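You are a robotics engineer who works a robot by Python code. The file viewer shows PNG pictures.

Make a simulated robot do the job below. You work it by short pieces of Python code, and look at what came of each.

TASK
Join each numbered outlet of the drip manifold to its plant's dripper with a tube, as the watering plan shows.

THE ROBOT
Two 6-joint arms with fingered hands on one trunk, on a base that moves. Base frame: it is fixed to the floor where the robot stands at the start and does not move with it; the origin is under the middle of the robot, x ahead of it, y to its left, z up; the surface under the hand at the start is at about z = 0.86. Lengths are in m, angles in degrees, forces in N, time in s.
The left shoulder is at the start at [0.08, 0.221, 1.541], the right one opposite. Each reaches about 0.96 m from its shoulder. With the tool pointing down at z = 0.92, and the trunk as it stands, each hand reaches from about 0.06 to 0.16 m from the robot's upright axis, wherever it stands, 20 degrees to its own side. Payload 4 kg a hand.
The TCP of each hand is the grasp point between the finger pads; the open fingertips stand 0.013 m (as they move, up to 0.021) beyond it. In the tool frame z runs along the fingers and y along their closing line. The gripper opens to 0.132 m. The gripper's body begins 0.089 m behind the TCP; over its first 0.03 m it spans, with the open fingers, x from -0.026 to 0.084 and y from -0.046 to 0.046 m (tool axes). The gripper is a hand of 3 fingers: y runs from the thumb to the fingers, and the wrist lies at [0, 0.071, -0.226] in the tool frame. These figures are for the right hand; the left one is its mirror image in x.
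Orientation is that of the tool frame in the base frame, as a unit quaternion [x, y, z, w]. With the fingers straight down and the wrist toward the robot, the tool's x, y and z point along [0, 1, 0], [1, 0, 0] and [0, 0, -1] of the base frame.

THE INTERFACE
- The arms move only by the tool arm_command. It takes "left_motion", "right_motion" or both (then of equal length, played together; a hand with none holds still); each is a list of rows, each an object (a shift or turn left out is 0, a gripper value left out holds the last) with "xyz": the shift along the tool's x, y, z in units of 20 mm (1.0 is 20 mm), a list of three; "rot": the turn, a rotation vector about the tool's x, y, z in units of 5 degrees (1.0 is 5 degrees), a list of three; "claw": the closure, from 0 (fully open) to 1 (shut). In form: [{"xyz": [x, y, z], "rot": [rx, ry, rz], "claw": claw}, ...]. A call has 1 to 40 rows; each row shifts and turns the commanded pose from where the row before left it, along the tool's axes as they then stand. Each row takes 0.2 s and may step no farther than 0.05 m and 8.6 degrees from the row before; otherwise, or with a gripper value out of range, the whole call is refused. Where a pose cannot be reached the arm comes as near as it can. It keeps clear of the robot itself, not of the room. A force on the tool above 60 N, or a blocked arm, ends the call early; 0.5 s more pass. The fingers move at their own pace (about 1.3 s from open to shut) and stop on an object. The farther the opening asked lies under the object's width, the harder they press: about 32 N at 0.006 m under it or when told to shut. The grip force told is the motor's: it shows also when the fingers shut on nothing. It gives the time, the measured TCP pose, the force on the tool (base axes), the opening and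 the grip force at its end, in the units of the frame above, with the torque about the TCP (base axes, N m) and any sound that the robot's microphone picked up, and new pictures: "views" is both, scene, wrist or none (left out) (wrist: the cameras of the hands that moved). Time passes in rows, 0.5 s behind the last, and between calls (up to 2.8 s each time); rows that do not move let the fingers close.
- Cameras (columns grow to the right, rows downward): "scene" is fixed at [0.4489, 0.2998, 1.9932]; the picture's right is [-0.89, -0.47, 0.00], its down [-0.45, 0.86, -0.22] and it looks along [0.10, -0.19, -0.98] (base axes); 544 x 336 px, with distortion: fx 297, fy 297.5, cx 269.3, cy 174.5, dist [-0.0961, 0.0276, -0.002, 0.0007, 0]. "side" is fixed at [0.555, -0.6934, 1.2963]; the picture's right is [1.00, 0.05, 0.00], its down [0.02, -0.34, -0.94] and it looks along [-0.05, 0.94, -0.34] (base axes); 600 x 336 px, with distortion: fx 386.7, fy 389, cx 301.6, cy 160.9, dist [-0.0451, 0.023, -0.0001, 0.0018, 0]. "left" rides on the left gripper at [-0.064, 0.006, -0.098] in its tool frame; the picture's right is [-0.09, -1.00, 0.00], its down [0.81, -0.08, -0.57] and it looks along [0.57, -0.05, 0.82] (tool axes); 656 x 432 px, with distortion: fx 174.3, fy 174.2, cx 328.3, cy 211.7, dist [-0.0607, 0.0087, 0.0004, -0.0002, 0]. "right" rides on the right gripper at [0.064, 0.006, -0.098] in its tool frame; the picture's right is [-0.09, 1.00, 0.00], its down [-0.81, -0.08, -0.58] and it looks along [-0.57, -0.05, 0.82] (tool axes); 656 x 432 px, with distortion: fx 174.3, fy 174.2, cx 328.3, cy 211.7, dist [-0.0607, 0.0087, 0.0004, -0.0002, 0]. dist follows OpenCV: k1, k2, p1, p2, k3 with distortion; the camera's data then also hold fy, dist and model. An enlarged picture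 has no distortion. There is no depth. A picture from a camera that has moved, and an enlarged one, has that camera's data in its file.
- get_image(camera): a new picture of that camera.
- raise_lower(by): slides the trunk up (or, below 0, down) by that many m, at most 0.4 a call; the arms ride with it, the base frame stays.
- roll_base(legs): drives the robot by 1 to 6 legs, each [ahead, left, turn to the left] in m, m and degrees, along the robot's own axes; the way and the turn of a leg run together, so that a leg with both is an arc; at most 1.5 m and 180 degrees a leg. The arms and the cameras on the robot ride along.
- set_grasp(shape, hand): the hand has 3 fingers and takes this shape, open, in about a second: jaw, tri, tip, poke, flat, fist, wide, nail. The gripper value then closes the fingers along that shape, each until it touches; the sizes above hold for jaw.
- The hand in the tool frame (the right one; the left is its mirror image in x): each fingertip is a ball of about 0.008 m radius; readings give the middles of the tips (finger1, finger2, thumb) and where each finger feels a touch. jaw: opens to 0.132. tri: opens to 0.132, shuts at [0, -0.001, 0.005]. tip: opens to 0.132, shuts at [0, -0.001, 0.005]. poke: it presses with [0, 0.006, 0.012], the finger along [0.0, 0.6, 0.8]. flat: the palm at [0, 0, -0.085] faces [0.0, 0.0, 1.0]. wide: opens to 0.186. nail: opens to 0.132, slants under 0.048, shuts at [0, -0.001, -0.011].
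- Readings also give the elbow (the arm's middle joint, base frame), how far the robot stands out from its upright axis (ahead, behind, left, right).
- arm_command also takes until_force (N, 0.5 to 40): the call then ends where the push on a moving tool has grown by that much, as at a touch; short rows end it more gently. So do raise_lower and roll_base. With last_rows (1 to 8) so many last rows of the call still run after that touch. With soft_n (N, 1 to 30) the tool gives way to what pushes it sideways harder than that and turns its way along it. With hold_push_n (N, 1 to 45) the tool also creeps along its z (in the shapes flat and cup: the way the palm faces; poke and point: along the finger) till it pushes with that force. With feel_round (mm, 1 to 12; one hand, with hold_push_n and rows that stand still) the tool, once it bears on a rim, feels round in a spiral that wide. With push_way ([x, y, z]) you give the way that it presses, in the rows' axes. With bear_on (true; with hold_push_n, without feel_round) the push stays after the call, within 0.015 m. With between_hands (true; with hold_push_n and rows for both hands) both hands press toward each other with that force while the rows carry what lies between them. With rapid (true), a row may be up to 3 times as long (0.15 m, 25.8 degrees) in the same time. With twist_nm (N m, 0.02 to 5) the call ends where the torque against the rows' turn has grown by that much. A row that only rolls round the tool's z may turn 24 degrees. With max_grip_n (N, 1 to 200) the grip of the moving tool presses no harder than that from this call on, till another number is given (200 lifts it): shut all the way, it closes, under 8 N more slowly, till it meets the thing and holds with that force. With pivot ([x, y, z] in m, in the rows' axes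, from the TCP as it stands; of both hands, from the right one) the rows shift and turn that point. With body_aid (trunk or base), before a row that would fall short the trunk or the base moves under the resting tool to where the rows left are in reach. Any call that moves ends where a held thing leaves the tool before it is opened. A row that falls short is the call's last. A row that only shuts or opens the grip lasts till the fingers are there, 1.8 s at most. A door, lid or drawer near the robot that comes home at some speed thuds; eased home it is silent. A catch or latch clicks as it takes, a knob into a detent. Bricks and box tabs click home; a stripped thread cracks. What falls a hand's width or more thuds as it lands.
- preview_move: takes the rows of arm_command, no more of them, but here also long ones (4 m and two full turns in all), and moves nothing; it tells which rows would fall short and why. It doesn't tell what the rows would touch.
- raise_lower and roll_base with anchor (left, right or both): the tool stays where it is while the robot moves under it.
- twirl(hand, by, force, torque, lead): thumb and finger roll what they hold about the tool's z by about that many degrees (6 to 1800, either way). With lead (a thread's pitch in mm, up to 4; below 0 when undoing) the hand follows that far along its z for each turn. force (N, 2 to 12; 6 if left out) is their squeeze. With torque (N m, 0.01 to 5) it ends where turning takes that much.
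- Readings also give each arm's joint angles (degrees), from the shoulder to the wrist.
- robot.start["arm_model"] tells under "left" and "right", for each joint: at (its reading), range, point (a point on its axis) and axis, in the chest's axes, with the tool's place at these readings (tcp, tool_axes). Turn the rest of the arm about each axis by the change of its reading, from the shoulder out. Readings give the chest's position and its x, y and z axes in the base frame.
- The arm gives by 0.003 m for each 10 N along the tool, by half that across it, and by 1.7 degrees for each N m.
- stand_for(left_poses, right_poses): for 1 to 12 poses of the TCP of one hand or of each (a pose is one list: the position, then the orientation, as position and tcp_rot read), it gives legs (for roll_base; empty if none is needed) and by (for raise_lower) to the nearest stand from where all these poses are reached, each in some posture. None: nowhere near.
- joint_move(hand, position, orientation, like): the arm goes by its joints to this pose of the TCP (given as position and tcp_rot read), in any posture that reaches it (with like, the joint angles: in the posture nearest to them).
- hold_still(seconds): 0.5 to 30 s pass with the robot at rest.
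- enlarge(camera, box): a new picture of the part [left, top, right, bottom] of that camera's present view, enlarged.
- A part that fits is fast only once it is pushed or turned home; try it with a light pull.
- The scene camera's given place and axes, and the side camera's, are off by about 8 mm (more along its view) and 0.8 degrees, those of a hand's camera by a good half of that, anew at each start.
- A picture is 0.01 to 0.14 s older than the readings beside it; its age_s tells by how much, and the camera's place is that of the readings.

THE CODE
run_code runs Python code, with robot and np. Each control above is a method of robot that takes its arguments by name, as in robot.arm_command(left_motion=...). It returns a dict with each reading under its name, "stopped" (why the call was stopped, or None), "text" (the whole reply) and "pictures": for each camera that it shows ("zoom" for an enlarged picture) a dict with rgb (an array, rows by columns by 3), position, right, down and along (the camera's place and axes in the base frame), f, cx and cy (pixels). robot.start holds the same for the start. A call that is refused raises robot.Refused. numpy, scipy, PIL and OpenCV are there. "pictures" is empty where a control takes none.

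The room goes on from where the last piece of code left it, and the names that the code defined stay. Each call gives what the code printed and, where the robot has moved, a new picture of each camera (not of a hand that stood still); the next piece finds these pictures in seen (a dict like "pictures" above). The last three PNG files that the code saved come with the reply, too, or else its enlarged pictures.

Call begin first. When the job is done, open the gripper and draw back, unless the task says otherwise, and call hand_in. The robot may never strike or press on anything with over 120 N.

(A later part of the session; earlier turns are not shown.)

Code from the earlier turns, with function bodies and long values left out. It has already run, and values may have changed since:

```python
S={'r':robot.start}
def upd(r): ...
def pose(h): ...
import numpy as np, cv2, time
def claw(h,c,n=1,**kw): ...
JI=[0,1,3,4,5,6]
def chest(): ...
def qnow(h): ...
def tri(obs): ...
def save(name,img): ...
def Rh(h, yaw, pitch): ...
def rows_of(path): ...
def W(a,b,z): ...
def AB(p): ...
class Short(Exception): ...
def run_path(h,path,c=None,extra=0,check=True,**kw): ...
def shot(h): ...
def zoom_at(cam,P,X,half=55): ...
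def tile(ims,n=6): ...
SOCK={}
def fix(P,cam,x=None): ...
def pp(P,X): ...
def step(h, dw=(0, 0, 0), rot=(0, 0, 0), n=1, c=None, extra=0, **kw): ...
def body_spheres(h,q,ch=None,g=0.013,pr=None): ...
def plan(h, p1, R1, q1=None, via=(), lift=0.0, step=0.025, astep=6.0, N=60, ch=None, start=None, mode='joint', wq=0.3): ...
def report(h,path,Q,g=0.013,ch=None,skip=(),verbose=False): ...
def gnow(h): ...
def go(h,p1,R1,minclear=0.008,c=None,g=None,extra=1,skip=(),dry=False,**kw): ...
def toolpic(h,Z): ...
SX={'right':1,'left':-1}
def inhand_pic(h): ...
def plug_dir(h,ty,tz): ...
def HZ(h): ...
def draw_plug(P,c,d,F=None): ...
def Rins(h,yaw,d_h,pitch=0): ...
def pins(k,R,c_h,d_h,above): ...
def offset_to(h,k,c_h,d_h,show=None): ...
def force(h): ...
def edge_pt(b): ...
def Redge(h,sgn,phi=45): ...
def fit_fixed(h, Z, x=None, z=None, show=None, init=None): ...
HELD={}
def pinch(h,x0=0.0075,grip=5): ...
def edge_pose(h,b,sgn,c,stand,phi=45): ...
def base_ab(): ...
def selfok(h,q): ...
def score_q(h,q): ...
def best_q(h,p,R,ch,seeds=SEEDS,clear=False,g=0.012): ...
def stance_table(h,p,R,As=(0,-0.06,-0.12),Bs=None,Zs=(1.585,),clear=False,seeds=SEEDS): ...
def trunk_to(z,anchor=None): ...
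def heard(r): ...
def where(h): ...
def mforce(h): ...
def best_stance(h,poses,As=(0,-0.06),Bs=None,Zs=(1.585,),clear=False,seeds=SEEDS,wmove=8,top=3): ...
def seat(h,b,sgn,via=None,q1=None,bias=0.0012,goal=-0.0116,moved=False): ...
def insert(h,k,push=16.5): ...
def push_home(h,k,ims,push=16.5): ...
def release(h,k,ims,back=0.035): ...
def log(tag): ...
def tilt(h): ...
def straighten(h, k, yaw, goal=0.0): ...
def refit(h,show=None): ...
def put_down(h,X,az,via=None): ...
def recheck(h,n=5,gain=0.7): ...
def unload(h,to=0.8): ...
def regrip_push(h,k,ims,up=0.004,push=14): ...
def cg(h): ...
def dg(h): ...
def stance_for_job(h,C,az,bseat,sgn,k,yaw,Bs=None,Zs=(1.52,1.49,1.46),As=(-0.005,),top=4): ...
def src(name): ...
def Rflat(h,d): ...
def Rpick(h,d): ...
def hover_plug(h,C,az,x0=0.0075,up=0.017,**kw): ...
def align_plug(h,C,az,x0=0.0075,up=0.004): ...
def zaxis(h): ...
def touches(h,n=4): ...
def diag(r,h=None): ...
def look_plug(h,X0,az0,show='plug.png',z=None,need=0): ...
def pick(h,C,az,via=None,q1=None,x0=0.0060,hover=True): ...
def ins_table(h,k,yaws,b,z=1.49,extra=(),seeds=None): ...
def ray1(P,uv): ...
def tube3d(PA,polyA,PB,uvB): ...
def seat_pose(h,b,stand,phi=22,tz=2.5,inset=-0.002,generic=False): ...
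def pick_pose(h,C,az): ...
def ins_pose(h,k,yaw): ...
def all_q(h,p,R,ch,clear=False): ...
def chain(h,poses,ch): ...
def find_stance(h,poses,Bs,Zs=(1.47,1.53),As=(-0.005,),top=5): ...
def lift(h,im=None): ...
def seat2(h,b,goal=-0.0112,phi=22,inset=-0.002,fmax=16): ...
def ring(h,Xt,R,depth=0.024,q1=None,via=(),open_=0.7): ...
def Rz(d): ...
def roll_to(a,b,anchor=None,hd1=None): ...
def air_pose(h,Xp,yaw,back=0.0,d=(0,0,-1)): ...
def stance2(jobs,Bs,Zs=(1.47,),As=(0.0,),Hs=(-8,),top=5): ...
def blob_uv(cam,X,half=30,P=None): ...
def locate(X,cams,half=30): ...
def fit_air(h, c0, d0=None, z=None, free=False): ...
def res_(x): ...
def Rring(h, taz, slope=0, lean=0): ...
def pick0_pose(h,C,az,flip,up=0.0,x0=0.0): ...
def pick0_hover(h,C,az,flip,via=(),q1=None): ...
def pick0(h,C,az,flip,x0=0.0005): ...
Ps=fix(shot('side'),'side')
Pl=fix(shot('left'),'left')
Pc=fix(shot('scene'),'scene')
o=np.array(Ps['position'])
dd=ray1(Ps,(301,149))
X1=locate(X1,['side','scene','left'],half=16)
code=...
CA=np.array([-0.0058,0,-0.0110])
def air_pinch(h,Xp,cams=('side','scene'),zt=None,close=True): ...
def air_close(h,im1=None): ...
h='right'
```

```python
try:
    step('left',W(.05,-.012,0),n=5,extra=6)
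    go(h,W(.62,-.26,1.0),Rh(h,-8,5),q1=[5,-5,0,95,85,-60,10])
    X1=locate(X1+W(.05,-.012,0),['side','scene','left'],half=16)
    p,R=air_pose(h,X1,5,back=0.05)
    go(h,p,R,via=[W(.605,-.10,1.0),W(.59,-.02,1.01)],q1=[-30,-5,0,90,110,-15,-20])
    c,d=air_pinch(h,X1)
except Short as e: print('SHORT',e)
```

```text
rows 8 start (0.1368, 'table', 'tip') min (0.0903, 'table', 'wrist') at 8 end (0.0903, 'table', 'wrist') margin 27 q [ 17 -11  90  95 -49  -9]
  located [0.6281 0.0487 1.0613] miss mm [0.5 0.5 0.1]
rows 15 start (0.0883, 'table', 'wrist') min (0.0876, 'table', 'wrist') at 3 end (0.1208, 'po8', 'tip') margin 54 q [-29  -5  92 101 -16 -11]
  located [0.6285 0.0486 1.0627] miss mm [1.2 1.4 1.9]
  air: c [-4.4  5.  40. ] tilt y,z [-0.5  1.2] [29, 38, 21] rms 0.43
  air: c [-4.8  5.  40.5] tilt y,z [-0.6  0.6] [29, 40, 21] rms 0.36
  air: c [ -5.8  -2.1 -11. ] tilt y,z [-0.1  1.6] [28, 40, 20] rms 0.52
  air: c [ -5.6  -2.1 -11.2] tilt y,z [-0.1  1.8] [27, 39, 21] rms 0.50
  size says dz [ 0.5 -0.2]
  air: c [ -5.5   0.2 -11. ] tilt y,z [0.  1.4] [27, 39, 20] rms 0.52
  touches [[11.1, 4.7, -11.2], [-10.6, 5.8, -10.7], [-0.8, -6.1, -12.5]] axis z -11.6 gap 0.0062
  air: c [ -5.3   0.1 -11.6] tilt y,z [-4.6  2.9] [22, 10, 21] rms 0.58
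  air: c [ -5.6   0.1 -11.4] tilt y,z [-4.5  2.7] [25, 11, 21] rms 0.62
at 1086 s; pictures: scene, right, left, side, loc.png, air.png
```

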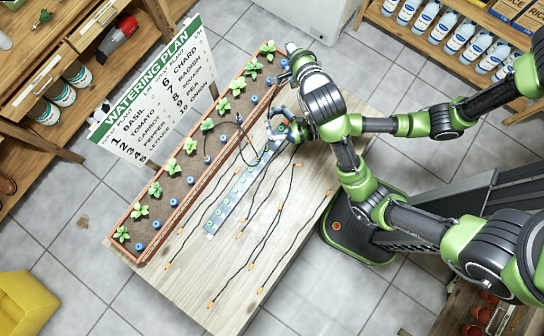

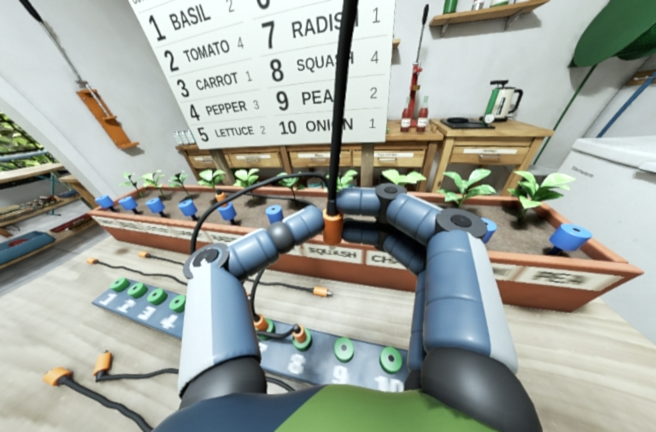

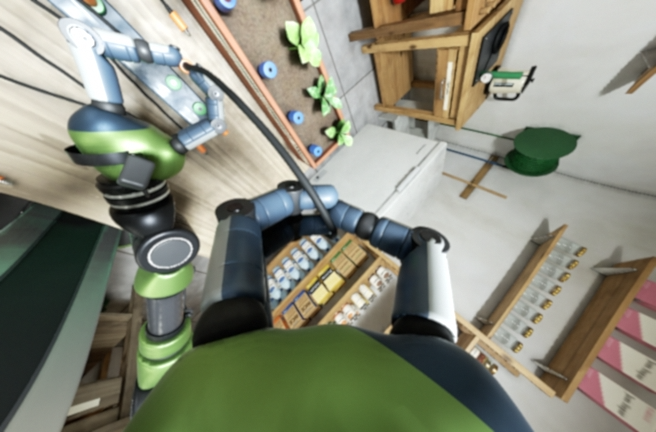

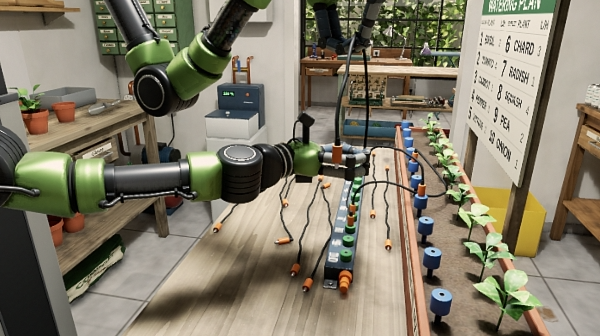

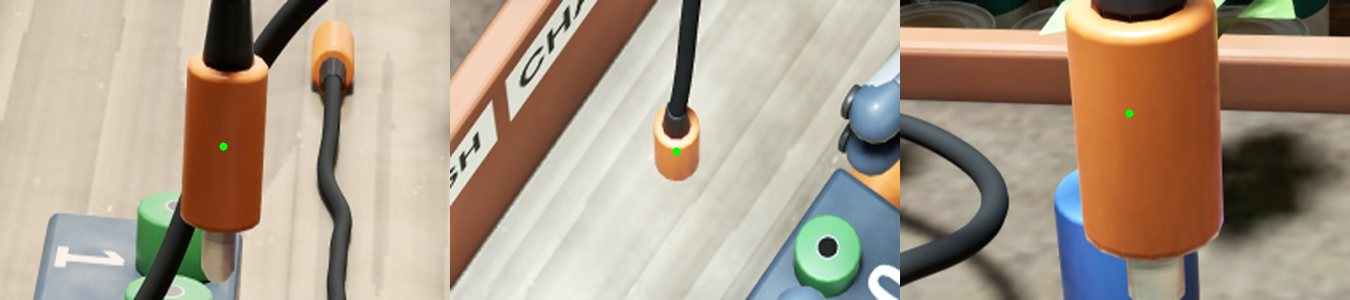

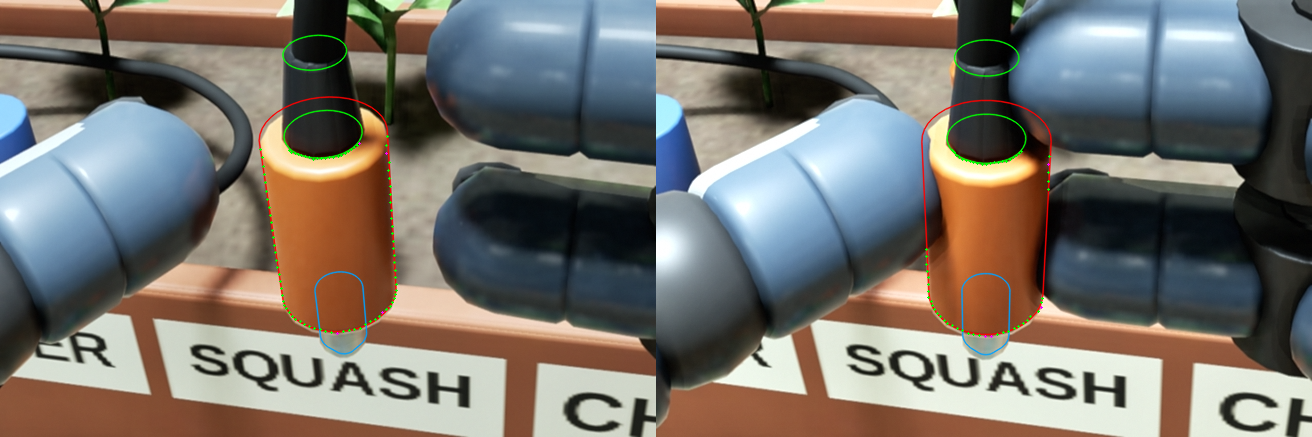

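```python
code='''
def step2(dl,dr,size=0.012,extra=1):
    n=int(np.ceil(max(np.linalg.norm(dl),np.linalg.norm(dr))/size)); mo={}
    for h,dw in (('left',dl),('right',dr)):
        v=pose(h)[1].T@np.array(dw,float)/n/0.02; mo[h+'_motion']=[{'xyz':[float(x) for x in v]}]*n+[{'xyz':[0,0,0]}]*extra
    t=robot.preview_move(**mo)['text']
    if 'fall short' in t: raise Short(t[:300])
    r=upd(robot.arm_command(**mo))
    if r['stopped']: raise Short(r['stopped'])
    return r
'''
open('lib35.py','a').write(code); exec(code)
try:
    Ri=Rins(h,2,d); pi=pins('o9',Ri,c,d,0.016); e=pi-pose(h)[0]; print(np.round(AB(e),3))
    step2(e*[1,1,0]+[0,0,e[2]+0.03-0.01],e+[0,0,0.03])
    go(h,pi,Ri,step=0.01,astep=3,minclear=0.002); step('left',[0,0,-0.045],n=4)
    im=refit(h); ims=insert(h,'o9'); diag(S['r'])
except Short as e: print('SHORT',e)
```

```text
[-0.019 -0.006 -0.123]
rows 4 start (0.0284, 'po8', 'dj') min (0.0093, 'po8', 'dj') at 4 end (0.0093, 'po8', 'dj') margin 22 q [-28   6  61 142 -23 -58]
  in hand: y 0.1 tilt y,z [-4.5  2.3] z at f1,th,f2 [-12.1 -11.6 -11.1] [28, 12, 21]
  hole-tip (a,b,z) mm [  3.01  -0.21 -15.91] hole-known [0.45 0.83] rad 4.01 rms 0.03 ok lean [-0.5  0. ]
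  hole-tip (a,b,z) mm [-0.18  0.59 -7.12] hole-known [ 0.01 -0.19] rad 4.07 rms 0.09 ok lean [-0.2 -0.4]
  hole-tip (a,b,z) mm [-0.11 -0.43 -6.42] hole-known [-0.05 -1.13] rad 4.10 rms 0.16 ok lean [-0.2 -0.3]
  first touch: depth 1.1 mm [0.0, 0.5, 0.6] [0.0, 0.04, -0.01] []
   F [-0.1 -0.3  0.5] grip 13.3 gap 0.0048 tips [[11.2, 10.1, -11.2], [-12.2, 11.5, -9.6], [0.0, -8.8, -13.8]] [[10.8, 3.8, -11.6], [-10.8, 5.8, -11.4], [-0.2, -6.4, -14.1]]
at 1097 s; pictures: scene, right, left, side, ins.png
```

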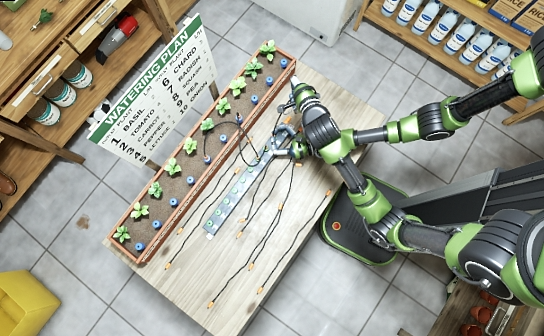

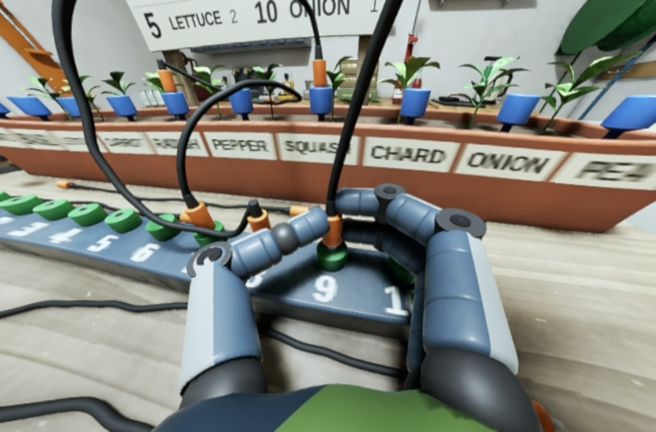

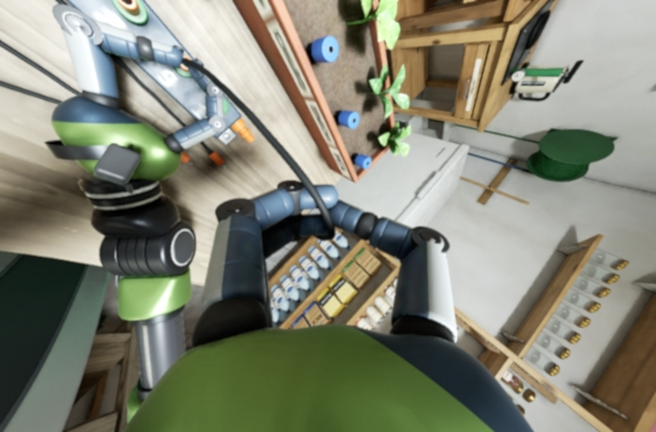

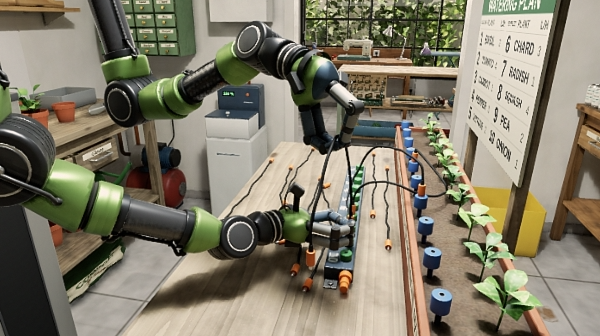

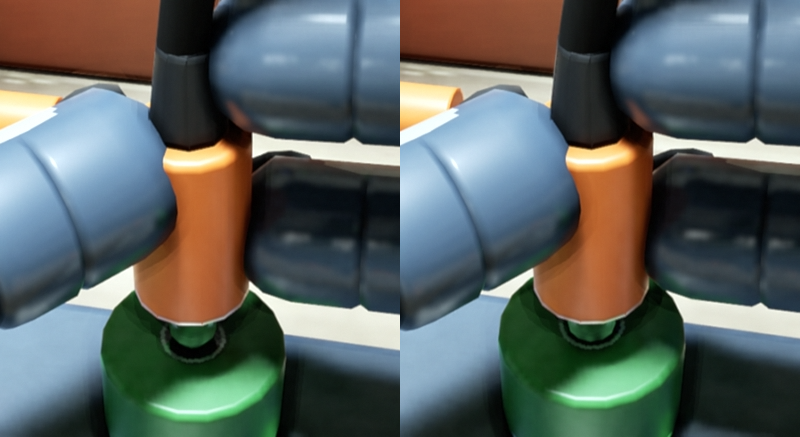

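```python
im=refit(h); recheck(h,gain=0); save('a.png',im); diag(S['r'])
```

```text
in hand: y -0.3 tilt y,z [-3.8  1.5] z at f1,th,f2 [-12.4 -12.1 -11.8] [29, 7, 13]
  touch z [-12.  -11.  -13.9] -> axis -13.3, camera -12.1, x -5.6
   F [-0.7  0.2 -0.2] grip 13.3 gap 0.0048 tips [[11.2, 10.1, -11.2], [-12.2, 11.5, -9.6], [0.0, -8.8, -13.8]] [[11.5, 4.2, -12.3], [-11.2, 6.1, -10.5], [-0.1, -5.7, -13.4]]
at 1100 s; pictures: scene, side, a.png
```

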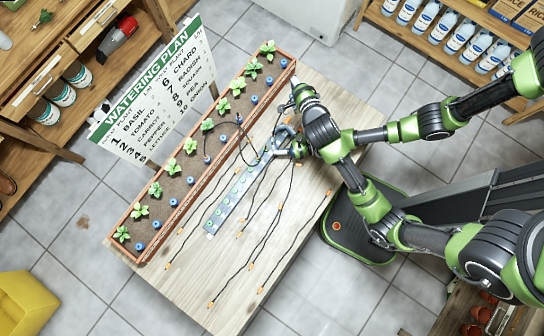

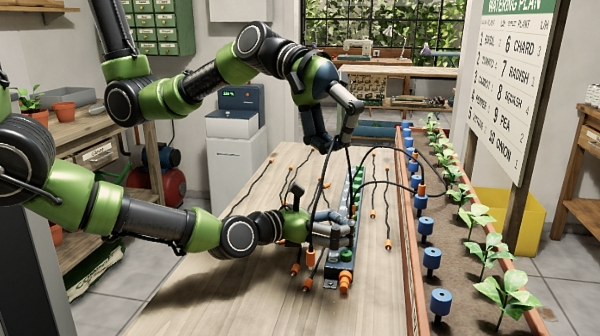

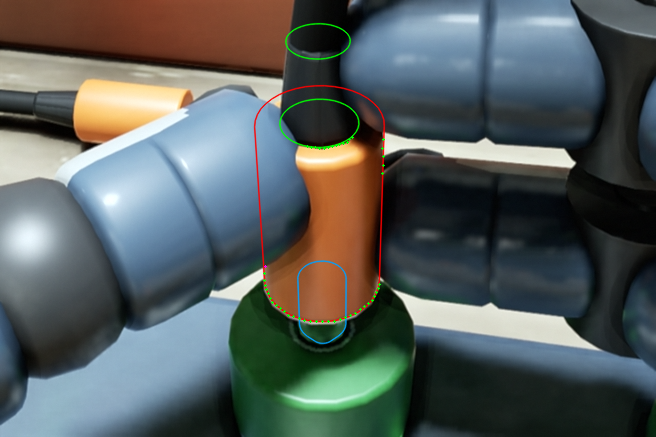

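```python
code='''
def push_home(h,k,ims,push=21,grip=18):
    c,d=HELD[h]; upd(robot.arm_command(**{h+'_motion':[{'claw':1.0}]*3},max_grip_n=grip)); r=step(h,[0,0,-0.027],n=27,until_force=push); hs=heard(r)
    pc,Rc=where(h); dep=SOCK[k][2]-(pc+Rc@(c+d*0.0203))[2]
    print('  pushed: depth %.1f mm'%(dep*1000),r[h+'_force'],r[h+'_wrist_torque'],hs,(r['stopped'] or '')[:70]); ims.append(inhand_pic(h)['rgb'])
    save('ins.png',tile([i[:,130:530] for i in ims[-4:]],4))
    return any('snap' in x for x in hs)
'''
open('lib35.py','a').write(code); exec(code)
try:
    ok=push_home(h,'o9',ims,grip=16); print(ok); diag(S['r'])
    if ok: release(h,'o9',ims)
except Short as e: print('SHORT',e)
```

```text
pushed: depth 10.5 mm [-0.9, -2.9, 4.8] [-0.07, 0.08, -0.04] ['heard: snap'] stopped in row 19 (right hand): the force on the tool changed by as mu
True
   F [-0.1  0.1  0.2] grip 16.1 gap 0.0043 tips [[11.2, 10.1, -11.2], [-12.5, 12.1, -9.5], [-0.4, -7.7, -14.8]] [[11.2, 4.9, -11.2], [-12.5, 7.8, -11.8], [0.3, -5.1, -14.0]]
  pull [-0.53 -0.7  -2.56] []
  after [-0.5, -0.2, 0.3] None []
at 1114 s; pictures: scene, right, side, ins.png
```

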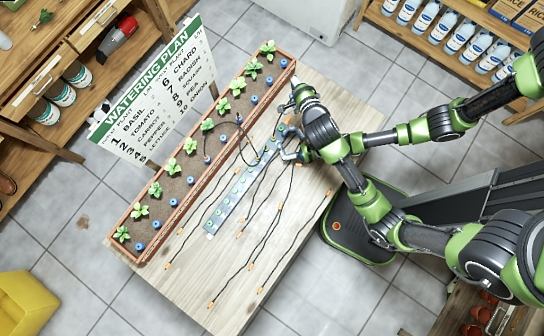

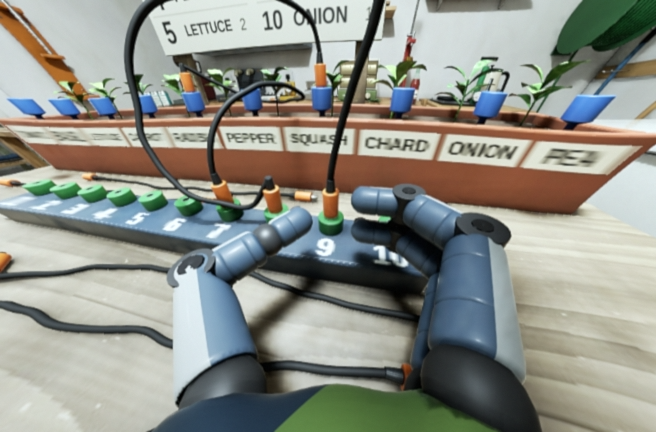

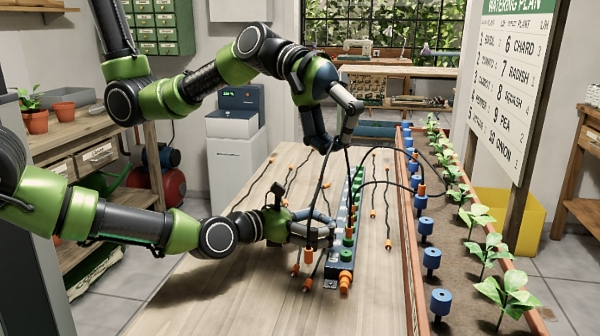

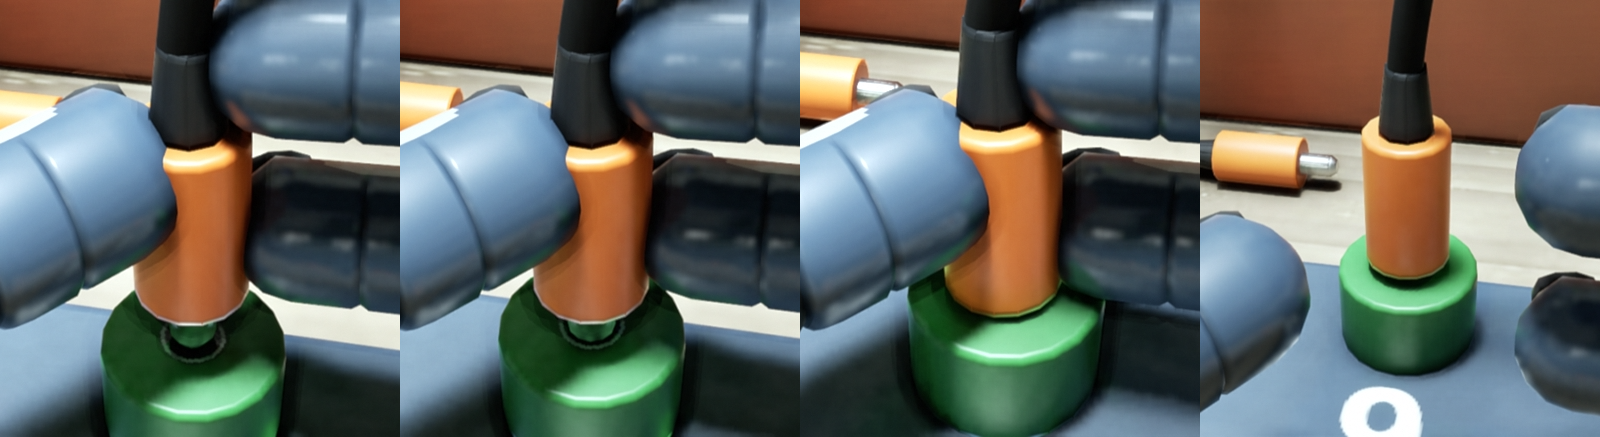

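```python
P=fix(shot(h),h); ims2=[]
for k in ('o7','o8','o9'):
    Z=fix(zoom_at(h,P,SOCK[k]+[0,0,0.008],30),h); ims2.append(draw_plug(Z,SOCK[k]+[0,0,0.011],np.array([0,0,-1.]),None)[:,130:530])
save('a.png',tile(ims2,3))
P=fix(shot('side'),'side'); Z=fix(zoom_at('side',P,SOCK['o9']+[0,0,0.012],22),'side'); save('b.png',cv2.resize(Z['rgb'][:,150:450],None,fx=2,fy=2,interpolation=cv2.INTER_CUBIC))
```

```text
at 1114 s; pictures: a.png, b.png
```

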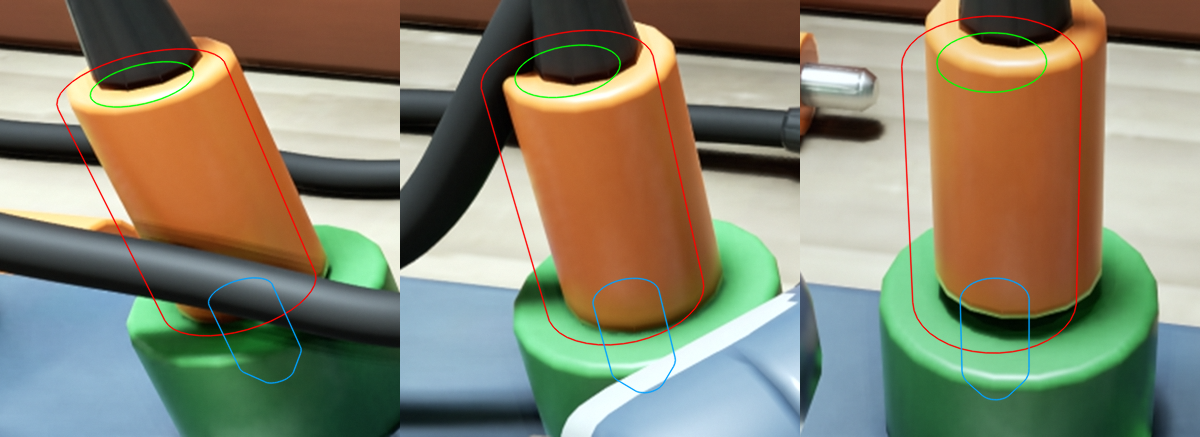

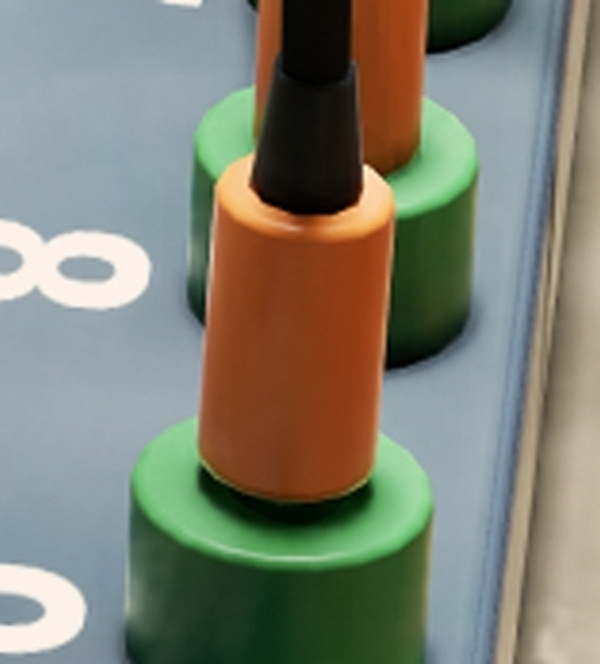

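```python
code='''
def plug_gap(h,k,show=None):
    P=fix(shot(h),h); Z=fix(zoom_at(h,P,SOCK[k]+[0,0,0.008],34),h); Xf,sc,rad,rms,vis=None,0,0,0,None
    if show: save(show,Z['rgb'])
    return Z['rgb']
def repush(h,k,x0=0.008,push=20,gap=0.0015):
    pc,Rc=where(h); tgt=np.array([-x0*SX[h],0,-0.0112]); c0=Rc.T@(SOCK[k]+[0,0,0.0109+gap]-pc)
    claw(h,0.8,n=2); step(h,Rc@(c0-tgt),n=4,extra=1)
    c,d,im0=fit_air(h,tgt,Rc.T@np.array([0,0,-1.])); step(h,Rc@(c-tgt),extra=1)
    upd(robot.arm_command(**{h+'_motion':[{'claw':1.0}]*8},max_grip_n=5)); r=upd(robot.arm_command(**{h+'_motion':[{'claw':1.0}]*3},max_grip_n=17)); diag(r,h)
    r=step(h,[0,0,-0.018],n=18,until_force=push); print('  second push',heard(r),(r['stopped'] or '')[:60]); im1=inhand_pic(h)['rgb']
    unload(h); claw(h,0.83,n=3); Rn=pose(h)[1]; r=step(h,-Rn[:,2]*0.035+[0,0,0.005],n=5,extra=1)
    save('ins.png',tile([i[:,130:530] for i in (im0,im1,plug_gap(h,k))],3))
'''
open('lib35.py','a').write(code); exec(code)
try: repush(h,'o9')
except Short as e: print('SHORT',e)
```

```text
air: c [ -6.7   1.1 -11.2] tilt y,z [-4.2  1.7] [29, 40, 21] rms 0.45
   F [ 0.7 -0.4  0. ] grip 17.0 gap 0.0067 tips [[11.8, 10.7, -11.3], [-12.1, 12.0, -11.4], [-0.1, -10.9, -12.1]] [[10.6, 5.3, -13.2], [-11.1, 7.3, -12.1], [-1.5, -4.9, -13.2]]
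  second push [] stopped in row 14 (right hand): the force on the tool change
at 1128 s; pictures: scene, side, ins.png
```

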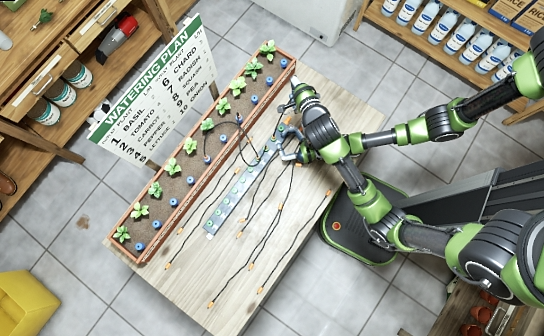

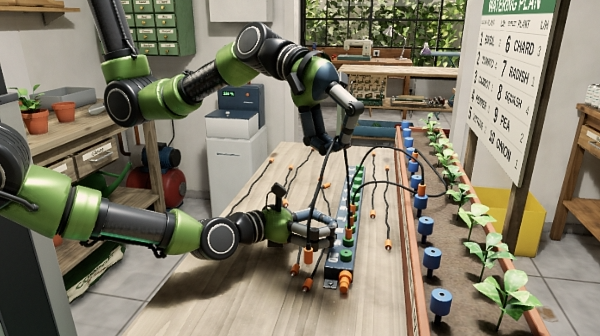

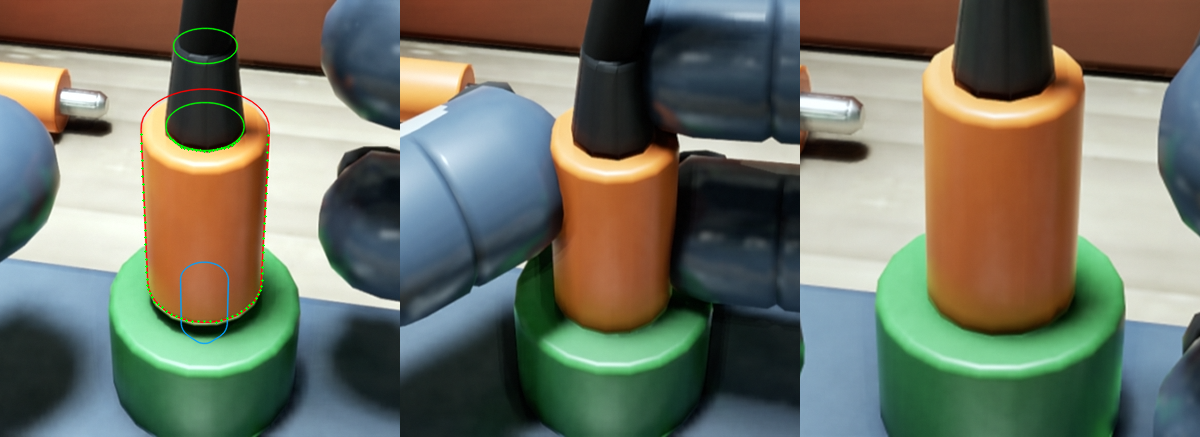

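```python
try:
    go('left',W(.655,-.115,1.17),Rring('left',65,0,30),step=0.012,astep=3)
    go('right',W(.57,-.02,1.0),Rh('right',0,5),via=[W(.575,.035,.97)],minclear=0.002)
except Short as e: print('SHORT',e)
out=stance2([('right',[air_pose('right',W(.66,-.2,1.08),3,back=0.05),ins_pose('right','d10',3)]),('left',[(W(.655,-.115,1.17),Rring('left',75,0,30))])],np.arange(-0.33,-0.08,0.03),Zs=(1.46,1.50),top=5)
```

```text
SHORT no IK
  v 10 s 10 | a 0.000 b -0.33 z 1.50 hd -8 [[[-35, 5, 84, 94, -17, -4], [-27, 32, 32, 129, -31, -48]], [[6, 13, 115, 22, -62, 162]]]
  v 7 s 7 | a 0.000 b -0.33 z 1.46 hd -8 [[[-35, 4, 91, 72, -17, 19], [-27, 26, 49, 110, -25, -27]], [[6, 17, 118, 21, -68, 165]]]
  v 7 s 7 | a 0.000 b -0.30 z 1.50 hd -8 [[[-31, 2, 87, 92, -20, -2], [-24, 28, 39, 121, -32, -40]], [[1, 13, 116, 18, -61, 165]]]
  v 4 s 4 | a 0.000 b -0.30 z 1.46 hd -8 [[[-31, 2, 94, 74, -21, 17], [-24, 24, 54, 104, -28, -21]], [[1, 17, 119, 17, -67, 168]]]
  v 3 s 3 | a 0.000 b -0.27 z 1.50 hd -8 [[[-27, 0, 90, 91, -24, -1], [-21, 25, 44, 115, -33, -34]], [[-3, 13, 116, 13, -60, 169]]]
at 1128 s; pictures: none, as the robot has not moved
```

```python
out=stance2([('right',[air_pose('right',W(.66,-.2,1.08),3,back=0.05),ins_pose('right','d10',3)]),('left',[(W(.655,-.115,1.17),Rring('left',75,0,30))])],np.arange(-0.33,-0.08,0.03),Zs=(1.46,1.50),Hs=(0,),top=3)
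try:
    go('left',W(.645,-.10,1.175),Rring('left',55,0,38),step=0.012,astep=3)
    go('right',W(.56,.03,0.985),Rh('right',3,5),minclear=0.002)
    roll_to(0.0,-0.27,anchor='left',hd1=0)
    go('left',W(.66,-.12,1.165),Rring('left',78,0,28),step=0.012,astep=3,extra=8)
except Short as e: print('SHORT',e)
print(np.round(AB(pose('right')[0]),3))
```

```text
v 10 s 10 | a 0.000 b -0.33 z 1.50 hd 0 [[[-28, 0, 90, 91, -15, -1], [-19, 23, 48, 120, -27, -38]], [[-4, 17, 110, 21, -60, 162]]]
  v 7 s 7 | a 0.000 b -0.33 z 1.46 hd 0 [[[-28, -1, 97, 68, -17, 23], [-19, 20, 60, 102, -24, -18]], [[-4, 21, 112, 20, -66, 165]]]
  v 6 s 6 | a 0.000 b -0.30 z 1.50 hd 0 [[[-24, -3, 93, 90, -19, 0], [-16, 20, 52, 113, -29, -32]], [[-8, 17, 110, 17, -59, 166]]]
rows 8 start (0.1635, 'po9', 'dj') min (0.1724, 'po9', 'dj') at 1 end (0.1776, 'plants', 'tip') margin 11 q [-26  18 105  22 -48 161]
rows 4 start (0.0094, 'o10', 'dj') min (0.0288, 'o10', 'dj') at 1 end (0.0605, 'po9', 'tip') margin 20 q [-32  -7  83 131 -15 -39]
base [-0.002 -0.264] -0.2 None
SHORT no IK
[ 0.56  -0.158  0.986]
at 1137 s; pictures: scene, right, left, side
```

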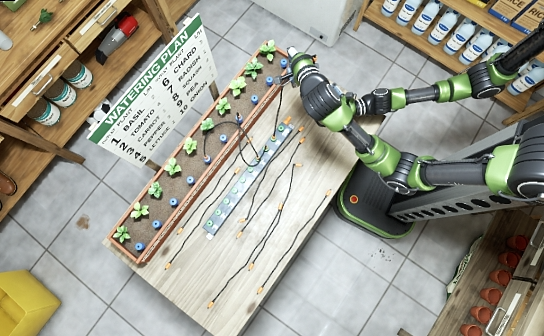

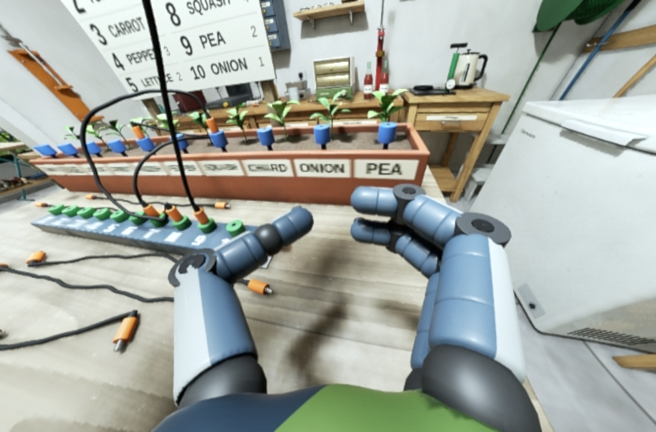

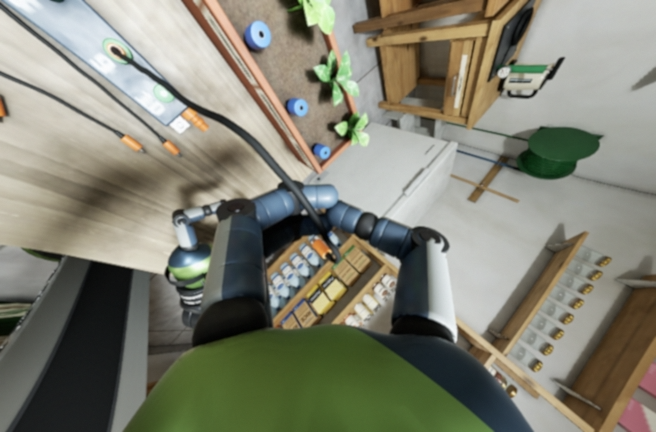

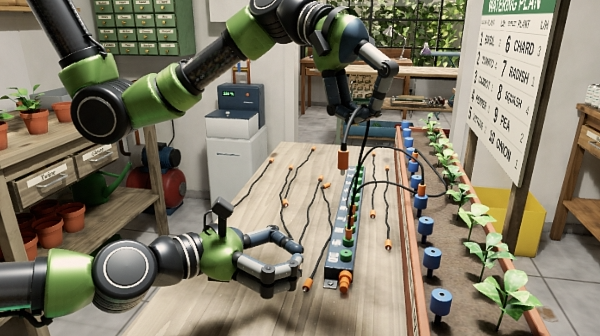

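```python
code='''
def gap_hands():
    Xl,rl,nl=body_spheres('left',qnow('left'),None,gnow('left'),pose('left')); Xr,rr,nr=body_spheres('right',qnow('right'),None,gnow('right'),pose('right'))
    D=np.linalg.norm(Xl[:,None]-Xr[None],axis=2)-rl[:,None]-rr[None]; i,j=np.unravel_index(D.argmin(),D.shape); return round(float(D[i,j]),3),nl[i],nr[j]
def gap_other(h,q,pr,g=0.027):
    o='left' if h=='right' else 'right'
    Xl,rl,nl=body_spheres(o,qnow(o),None,gnow(o),pose(o)); Xr,rr,nr=body_spheres(h,q,None,g,pr)
    D=np.linalg.norm(Xl[:,None]-Xr[None],axis=2)-rl[:,None]-rr[None]; i,j=np.unravel_index(D.argmin(),D.shape); return round(float(D[i,j]),3),nl[i],nr[j]
def go(h,p1,R1,minclear=0.008,c=None,g=None,extra=1,skip=(),dry=False,**kw):
    path,Q=plan(h,p1,R1,**kw); g=gnow(h) if g is None else g; c0,cm=report(h,path,Q,g,skip=skip,verbose=dry)
    gs=[gap_other(h,q,pr,g) for pr,q in zip(path,Q)]; gm=min(gs[1:])
    if gm[0]<0.04: print('  other arm',gm)
    if dry:
        print(robot.preview_move(**{h+'_motion':rows_of(path)[:40]})['text']); return path,Q
    if cm<min(minclear,c0-0.0005): raise Short('clearance')
    if gm[0]<min(0.008,gs[0][0]): raise Short('other arm')
    return run_path(h,path,c=c,extra=extra)
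'''
open('lib35.py','a').write(code); exec(code)
upd(robot.hold_still(seconds=2))
Ps=fix(shot('side'),'side'); Pl=fix(shot('left'),'left')
X2=np.array(tri([(Ps,(343,160)),(Pl,(320,247))])); X2=locate(X2,['side','left'],half=18)
for yaw in (-5,3,10):
    p,R=air_pose(h,X2,yaw); print(yaw,[(round(s),np.round(q[JI]).astype(int).tolist(),gap_other(h,q,(p,R))) for s,q in all_q(h,p,R,chest())])
```

```text
located [ 0.6088 -0.1809  1.1436] miss mm [0. 0.]
-5 [(18, [-28, -3, 104, 33, -13, 57], (0.027, 'dj', 'dj')), (17, [-28, -3, 104, -147, 13, -123], (0.027, 'dj', 'dj'))]
3 [(17, [-23, -4, 104, 63, -22, 29], (0.031, 'dj', 'dj')), (17, [-23, -4, 104, -117, 22, -151], (0.031, 'dj', 'dj'))]
10 [(17, [-19, -4, 104, 73, -33, 20], (0.036, 'dj', 'dj')), (12, [-19, -4, 104, -107, 33, -160], (0.036, 'dj', 'dj'))]
at 1139 s; pictures: scene, side, loc.png
```

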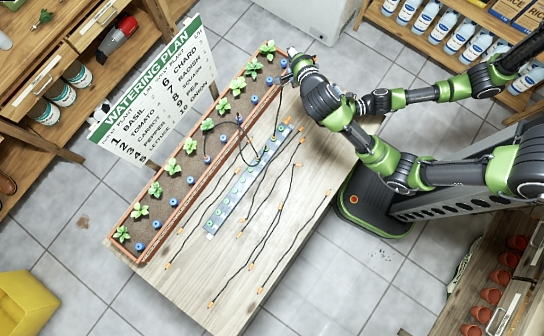

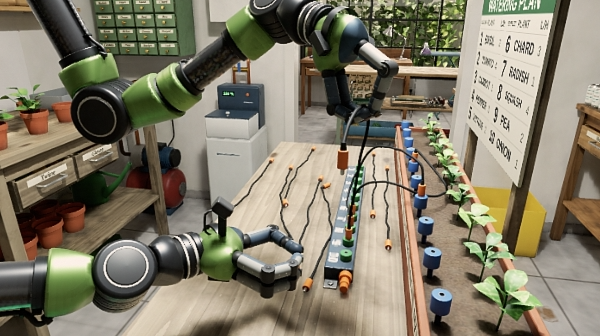

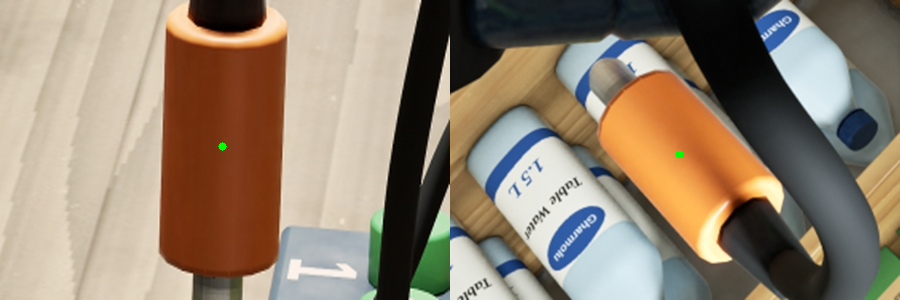

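```python
try:
    claw(h,0.7,n=2,max_grip_n=5)
    p,R=air_pose(h,X2,8,back=0.045)
    go(h,p,R,via=[W(.565,-.20,1.06)],q1=[-22,-10,0,110,70,-30,22])
    c,d=air_pinch(h,X2,cams=('side','left'))
except Short as e: print('SHORT',e)
```

```text
rows 8 start (0.0812, 'table', 'wrist') min (0.0911, 'table', 'wrist') at 1 end (0.2013, 'd10', 'dj') margin 36 q [-22 -11 111  70 -28  22]
  located [ 0.6088 -0.1809  1.1436] miss mm [0.1 0.3 0.2]
  air: c [-3.4  0.6 33.9] tilt y,z [0.1 0.7] [25, 35, 21] rms 0.43
  air: c [-2.7  0.6 32.7] tilt y,z [0.1 1.7] [24, 35, 21] rms 0.35
  air: c [ -5.4  -0.1 -11. ] tilt y,z [-0.2  2. ] [26, 39, 21] rms 0.56
  air: c [ -5.6  -0.1 -10.8] tilt y,z [-0.2  1.9] [25, 39, 20] rms 0.57
  size says dz [-1.1  0.2]
  air: c [ -4.9   0.6 -11. ] tilt y,z [-0.3  2.2] [27, 35, 21] rms 0.70
  touches [[10.9, 5.0, -4.2], [-11.0, 7.2, -10.1], [-1.1, -4.9, -10.2]] axis z -5.0 gap 0.0041
SHORT air fit failed [13, 6, 14]
at 1151 s; pictures: scene, right, side, loc.png, air.png
```

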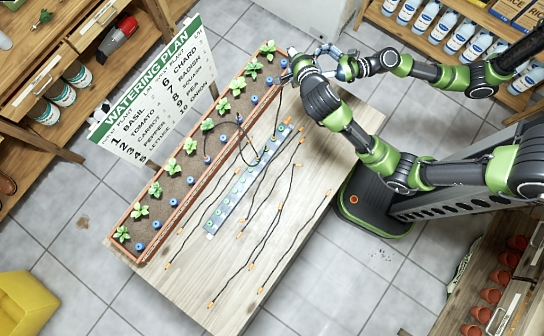

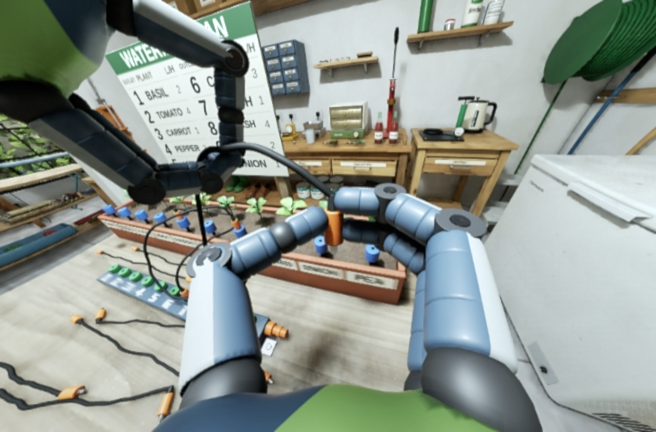

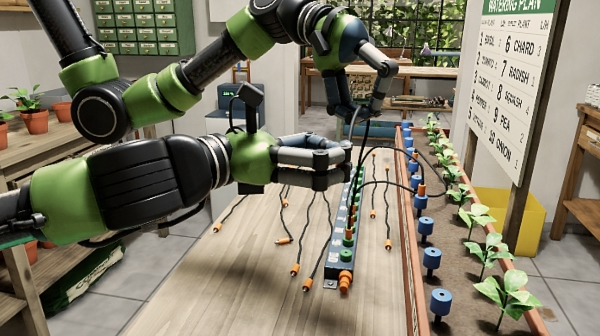

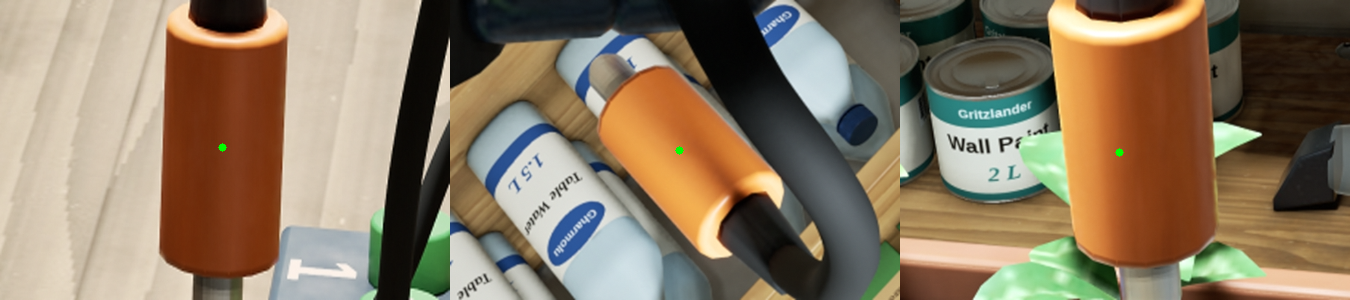

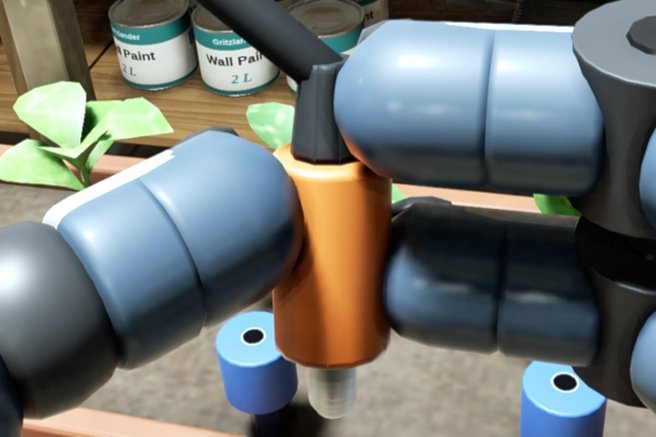

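```python
code='''
def air_close(h,im1=None):
    r=upd(robot.arm_command(**{h+'_motion':[{'claw':1.0}]*8},max_grip_n=3)); t=touches(h,3); print('  light',None if t is None else t.tolist())
    r=upd(robot.arm_command(**{h+'_motion':[{'claw':1.0}]*3},max_grip_n=7))
    r=upd(robot.arm_command(**{h+'_motion':[{'claw':1.0}]*3},max_grip_n=12)); t=touches(h,6)
    if t is None: diag(S['r'],h); raise Short('air pinch missed')
    z=(-7.7+2*(t[:,2].mean()+9.5))/1000; print('  touches',t.tolist(),'axis z %.1f'%(z*1000),'gap',r[h+'_finger_gap'])
    tz=np.clip((t[1,2]-t[0,2])*2/24,-0.3,0.3)*0.6
    c,d,im2=fit_air(h,np.array([-0.006*SX[h],0.0005,z]),plug_dir(h,-0.06,tz)); c,d,im2=fit_air(h,np.r_[c[:2],z+d[2]/abs(d[0])*abs(c[0])],d); HELD[h]=(c,d)
    save('air.png',tile([im1 if im1 is not None else im2,im2],2)); return c,d
def repinch(h,dz=0.0,zt=-0.0115,x0=0.0058):
    # dz: how much deeper the plug should sit than it did; z is re-read from its size
    HELD.pop(h,None); claw(h,0.84,n=3,max_grip_n=3); step(h,extra=6); R=pose(h)[1]
    c,d,im=fit_air(h,np.array([-x0*SX[h],0,zt+dz])); cf,df,_=fit_air(h,c,d,free=True); tgt=np.array([-x0*SX[h],0,zt])
    step(h,R@(c-tgt),extra=2); c,d,im=fit_air(h,tgt,d); cf,df,_=fit_air(h,c,d,free=True); e=c-tgt
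    if abs(e[0])>0.0006 or abs(e[1])>0.0008: step(h,R@e,extra=2)
    return air_close(h,im)
'''
open('lib35.py','a').write(code); exec(code)
try: c,d=repinch(h,dz=0.001,zt=-0.0118)
except Short as e: print('SHORT',e)
```

```text
air: c [ -5.5   0.3 -10.8] tilt y,z [-0.3  1.8] [29, 35, 20] rms 0.56
  air: c [ -6.2   0.3 -10. ] tilt y,z [-0.1  1. ] [28, 38, 20] rms 0.51
  air: c [ -5.3  -0.  -11.8] tilt y,z [-0.4  2.4] [28, 31, 19] rms 0.59
  air: c [ -6.4  -0.1 -10.7] tilt y,z [-0.1  1.3] [28, 37, 20] rms 0.47
  light [[9.5, 6.2, -4.0], [-11.0, 6.8, -11.3], [-0.8, -5.1, -10.5]]
  touches [[8.0, 4.9, -4.2], [-11.0, 6.8, -11.2], [-1.2, -5.1, -11.1]] axis z -6.4 gap 0.0048
SHORT air fit failed [17, 6, 21]
at 1161 s; pictures: scene, side, air.png
```

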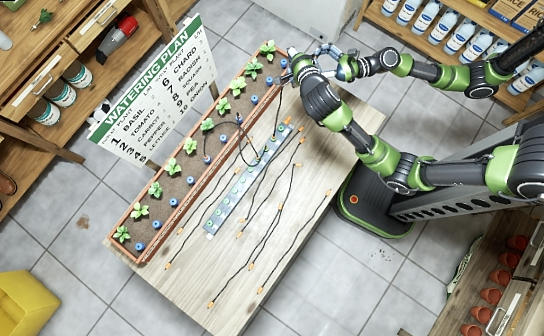

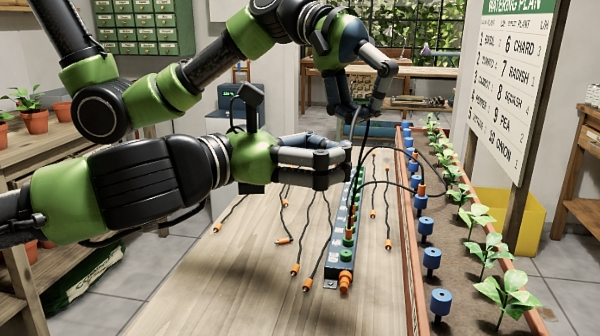

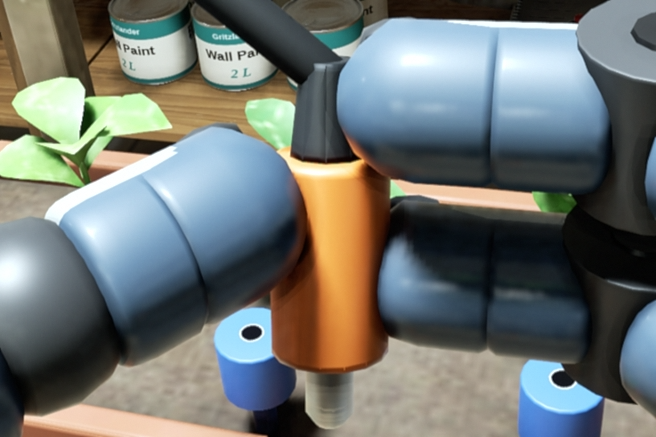

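```python
code='''
CA=np.array([-0.0058,0.0023,-0.0115])
def repinch(h,dz=0.0,zt=-0.0115,x0=0.0058,y0=0.0023,zwas=None):
    HELD.pop(h,None); claw(h,0.82,n=3,max_grip_n=3); step(h,extra=6); R=pose(h)[1]
    c,d,im=fit_air(h,np.array([-x0*SX[h],0.001,(zt if zwas is None else zwas)+dz])); cf,df,_=fit_air(h,c,d,free=True); tgt=np.array([-x0*SX[h],y0,zt])
    step(h,R@(c-tgt),extra=2); c,d,im=fit_air(h,tgt,d); cf,df,_=fit_air(h,c,d,free=True); e=c-tgt
    if abs(e[0])>0.0006 or abs(e[1])>0.0005: step(h,R@e,extra=2)
    return air_close(h,im)
'''
open('lib35.py','a').write(code); exec(code)
try: c,d=repinch(h,dz=0.0005,zt=-0.0118,y0=0.0026)
except Short as e: print('SHORT',e)
```

```text
air: c [ -4.9   0.2 -11.3] tilt y,z [-0.3  2.3] [29, 36, 21] rms 0.66
  air: c [ -5.8   0.1 -10.4] tilt y,z [-0.1  1.4] [29, 37, 20] rms 0.52
  air: c [ -6.4   2.5 -11.8] tilt y,z [-0.2  2.2] [29, 30, 21] rms 0.50
  air: c [ -7.1   2.4 -11.2] tilt y,z [-0.   1.3] [29, 35, 20] rms 0.58
  light [[12.1, 4.7, -10.7], [-10.9, 5.8, -11.0], [-1.2, -6.1, -12.2]]
  touches [[11.0, 4.8, -11.4], [-11.2, 6.2, -10.9], [-1.0, -6.1, -12.1]] axis z -11.6 gap 0.0061
  air: c [ -7.1   0.1 -11.6] tilt y,z [-6.2  0.8] [26, 11, 19] rms 0.59
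<string>:5: RuntimeWarning: invalid value encountered in arccos
  air: c [ -7.2   0.1 -11.5] tilt y,z [-6.2  0.8] [25, 11, 19] rms 0.53
at 1172 s; pictures: scene, side, air.png
```

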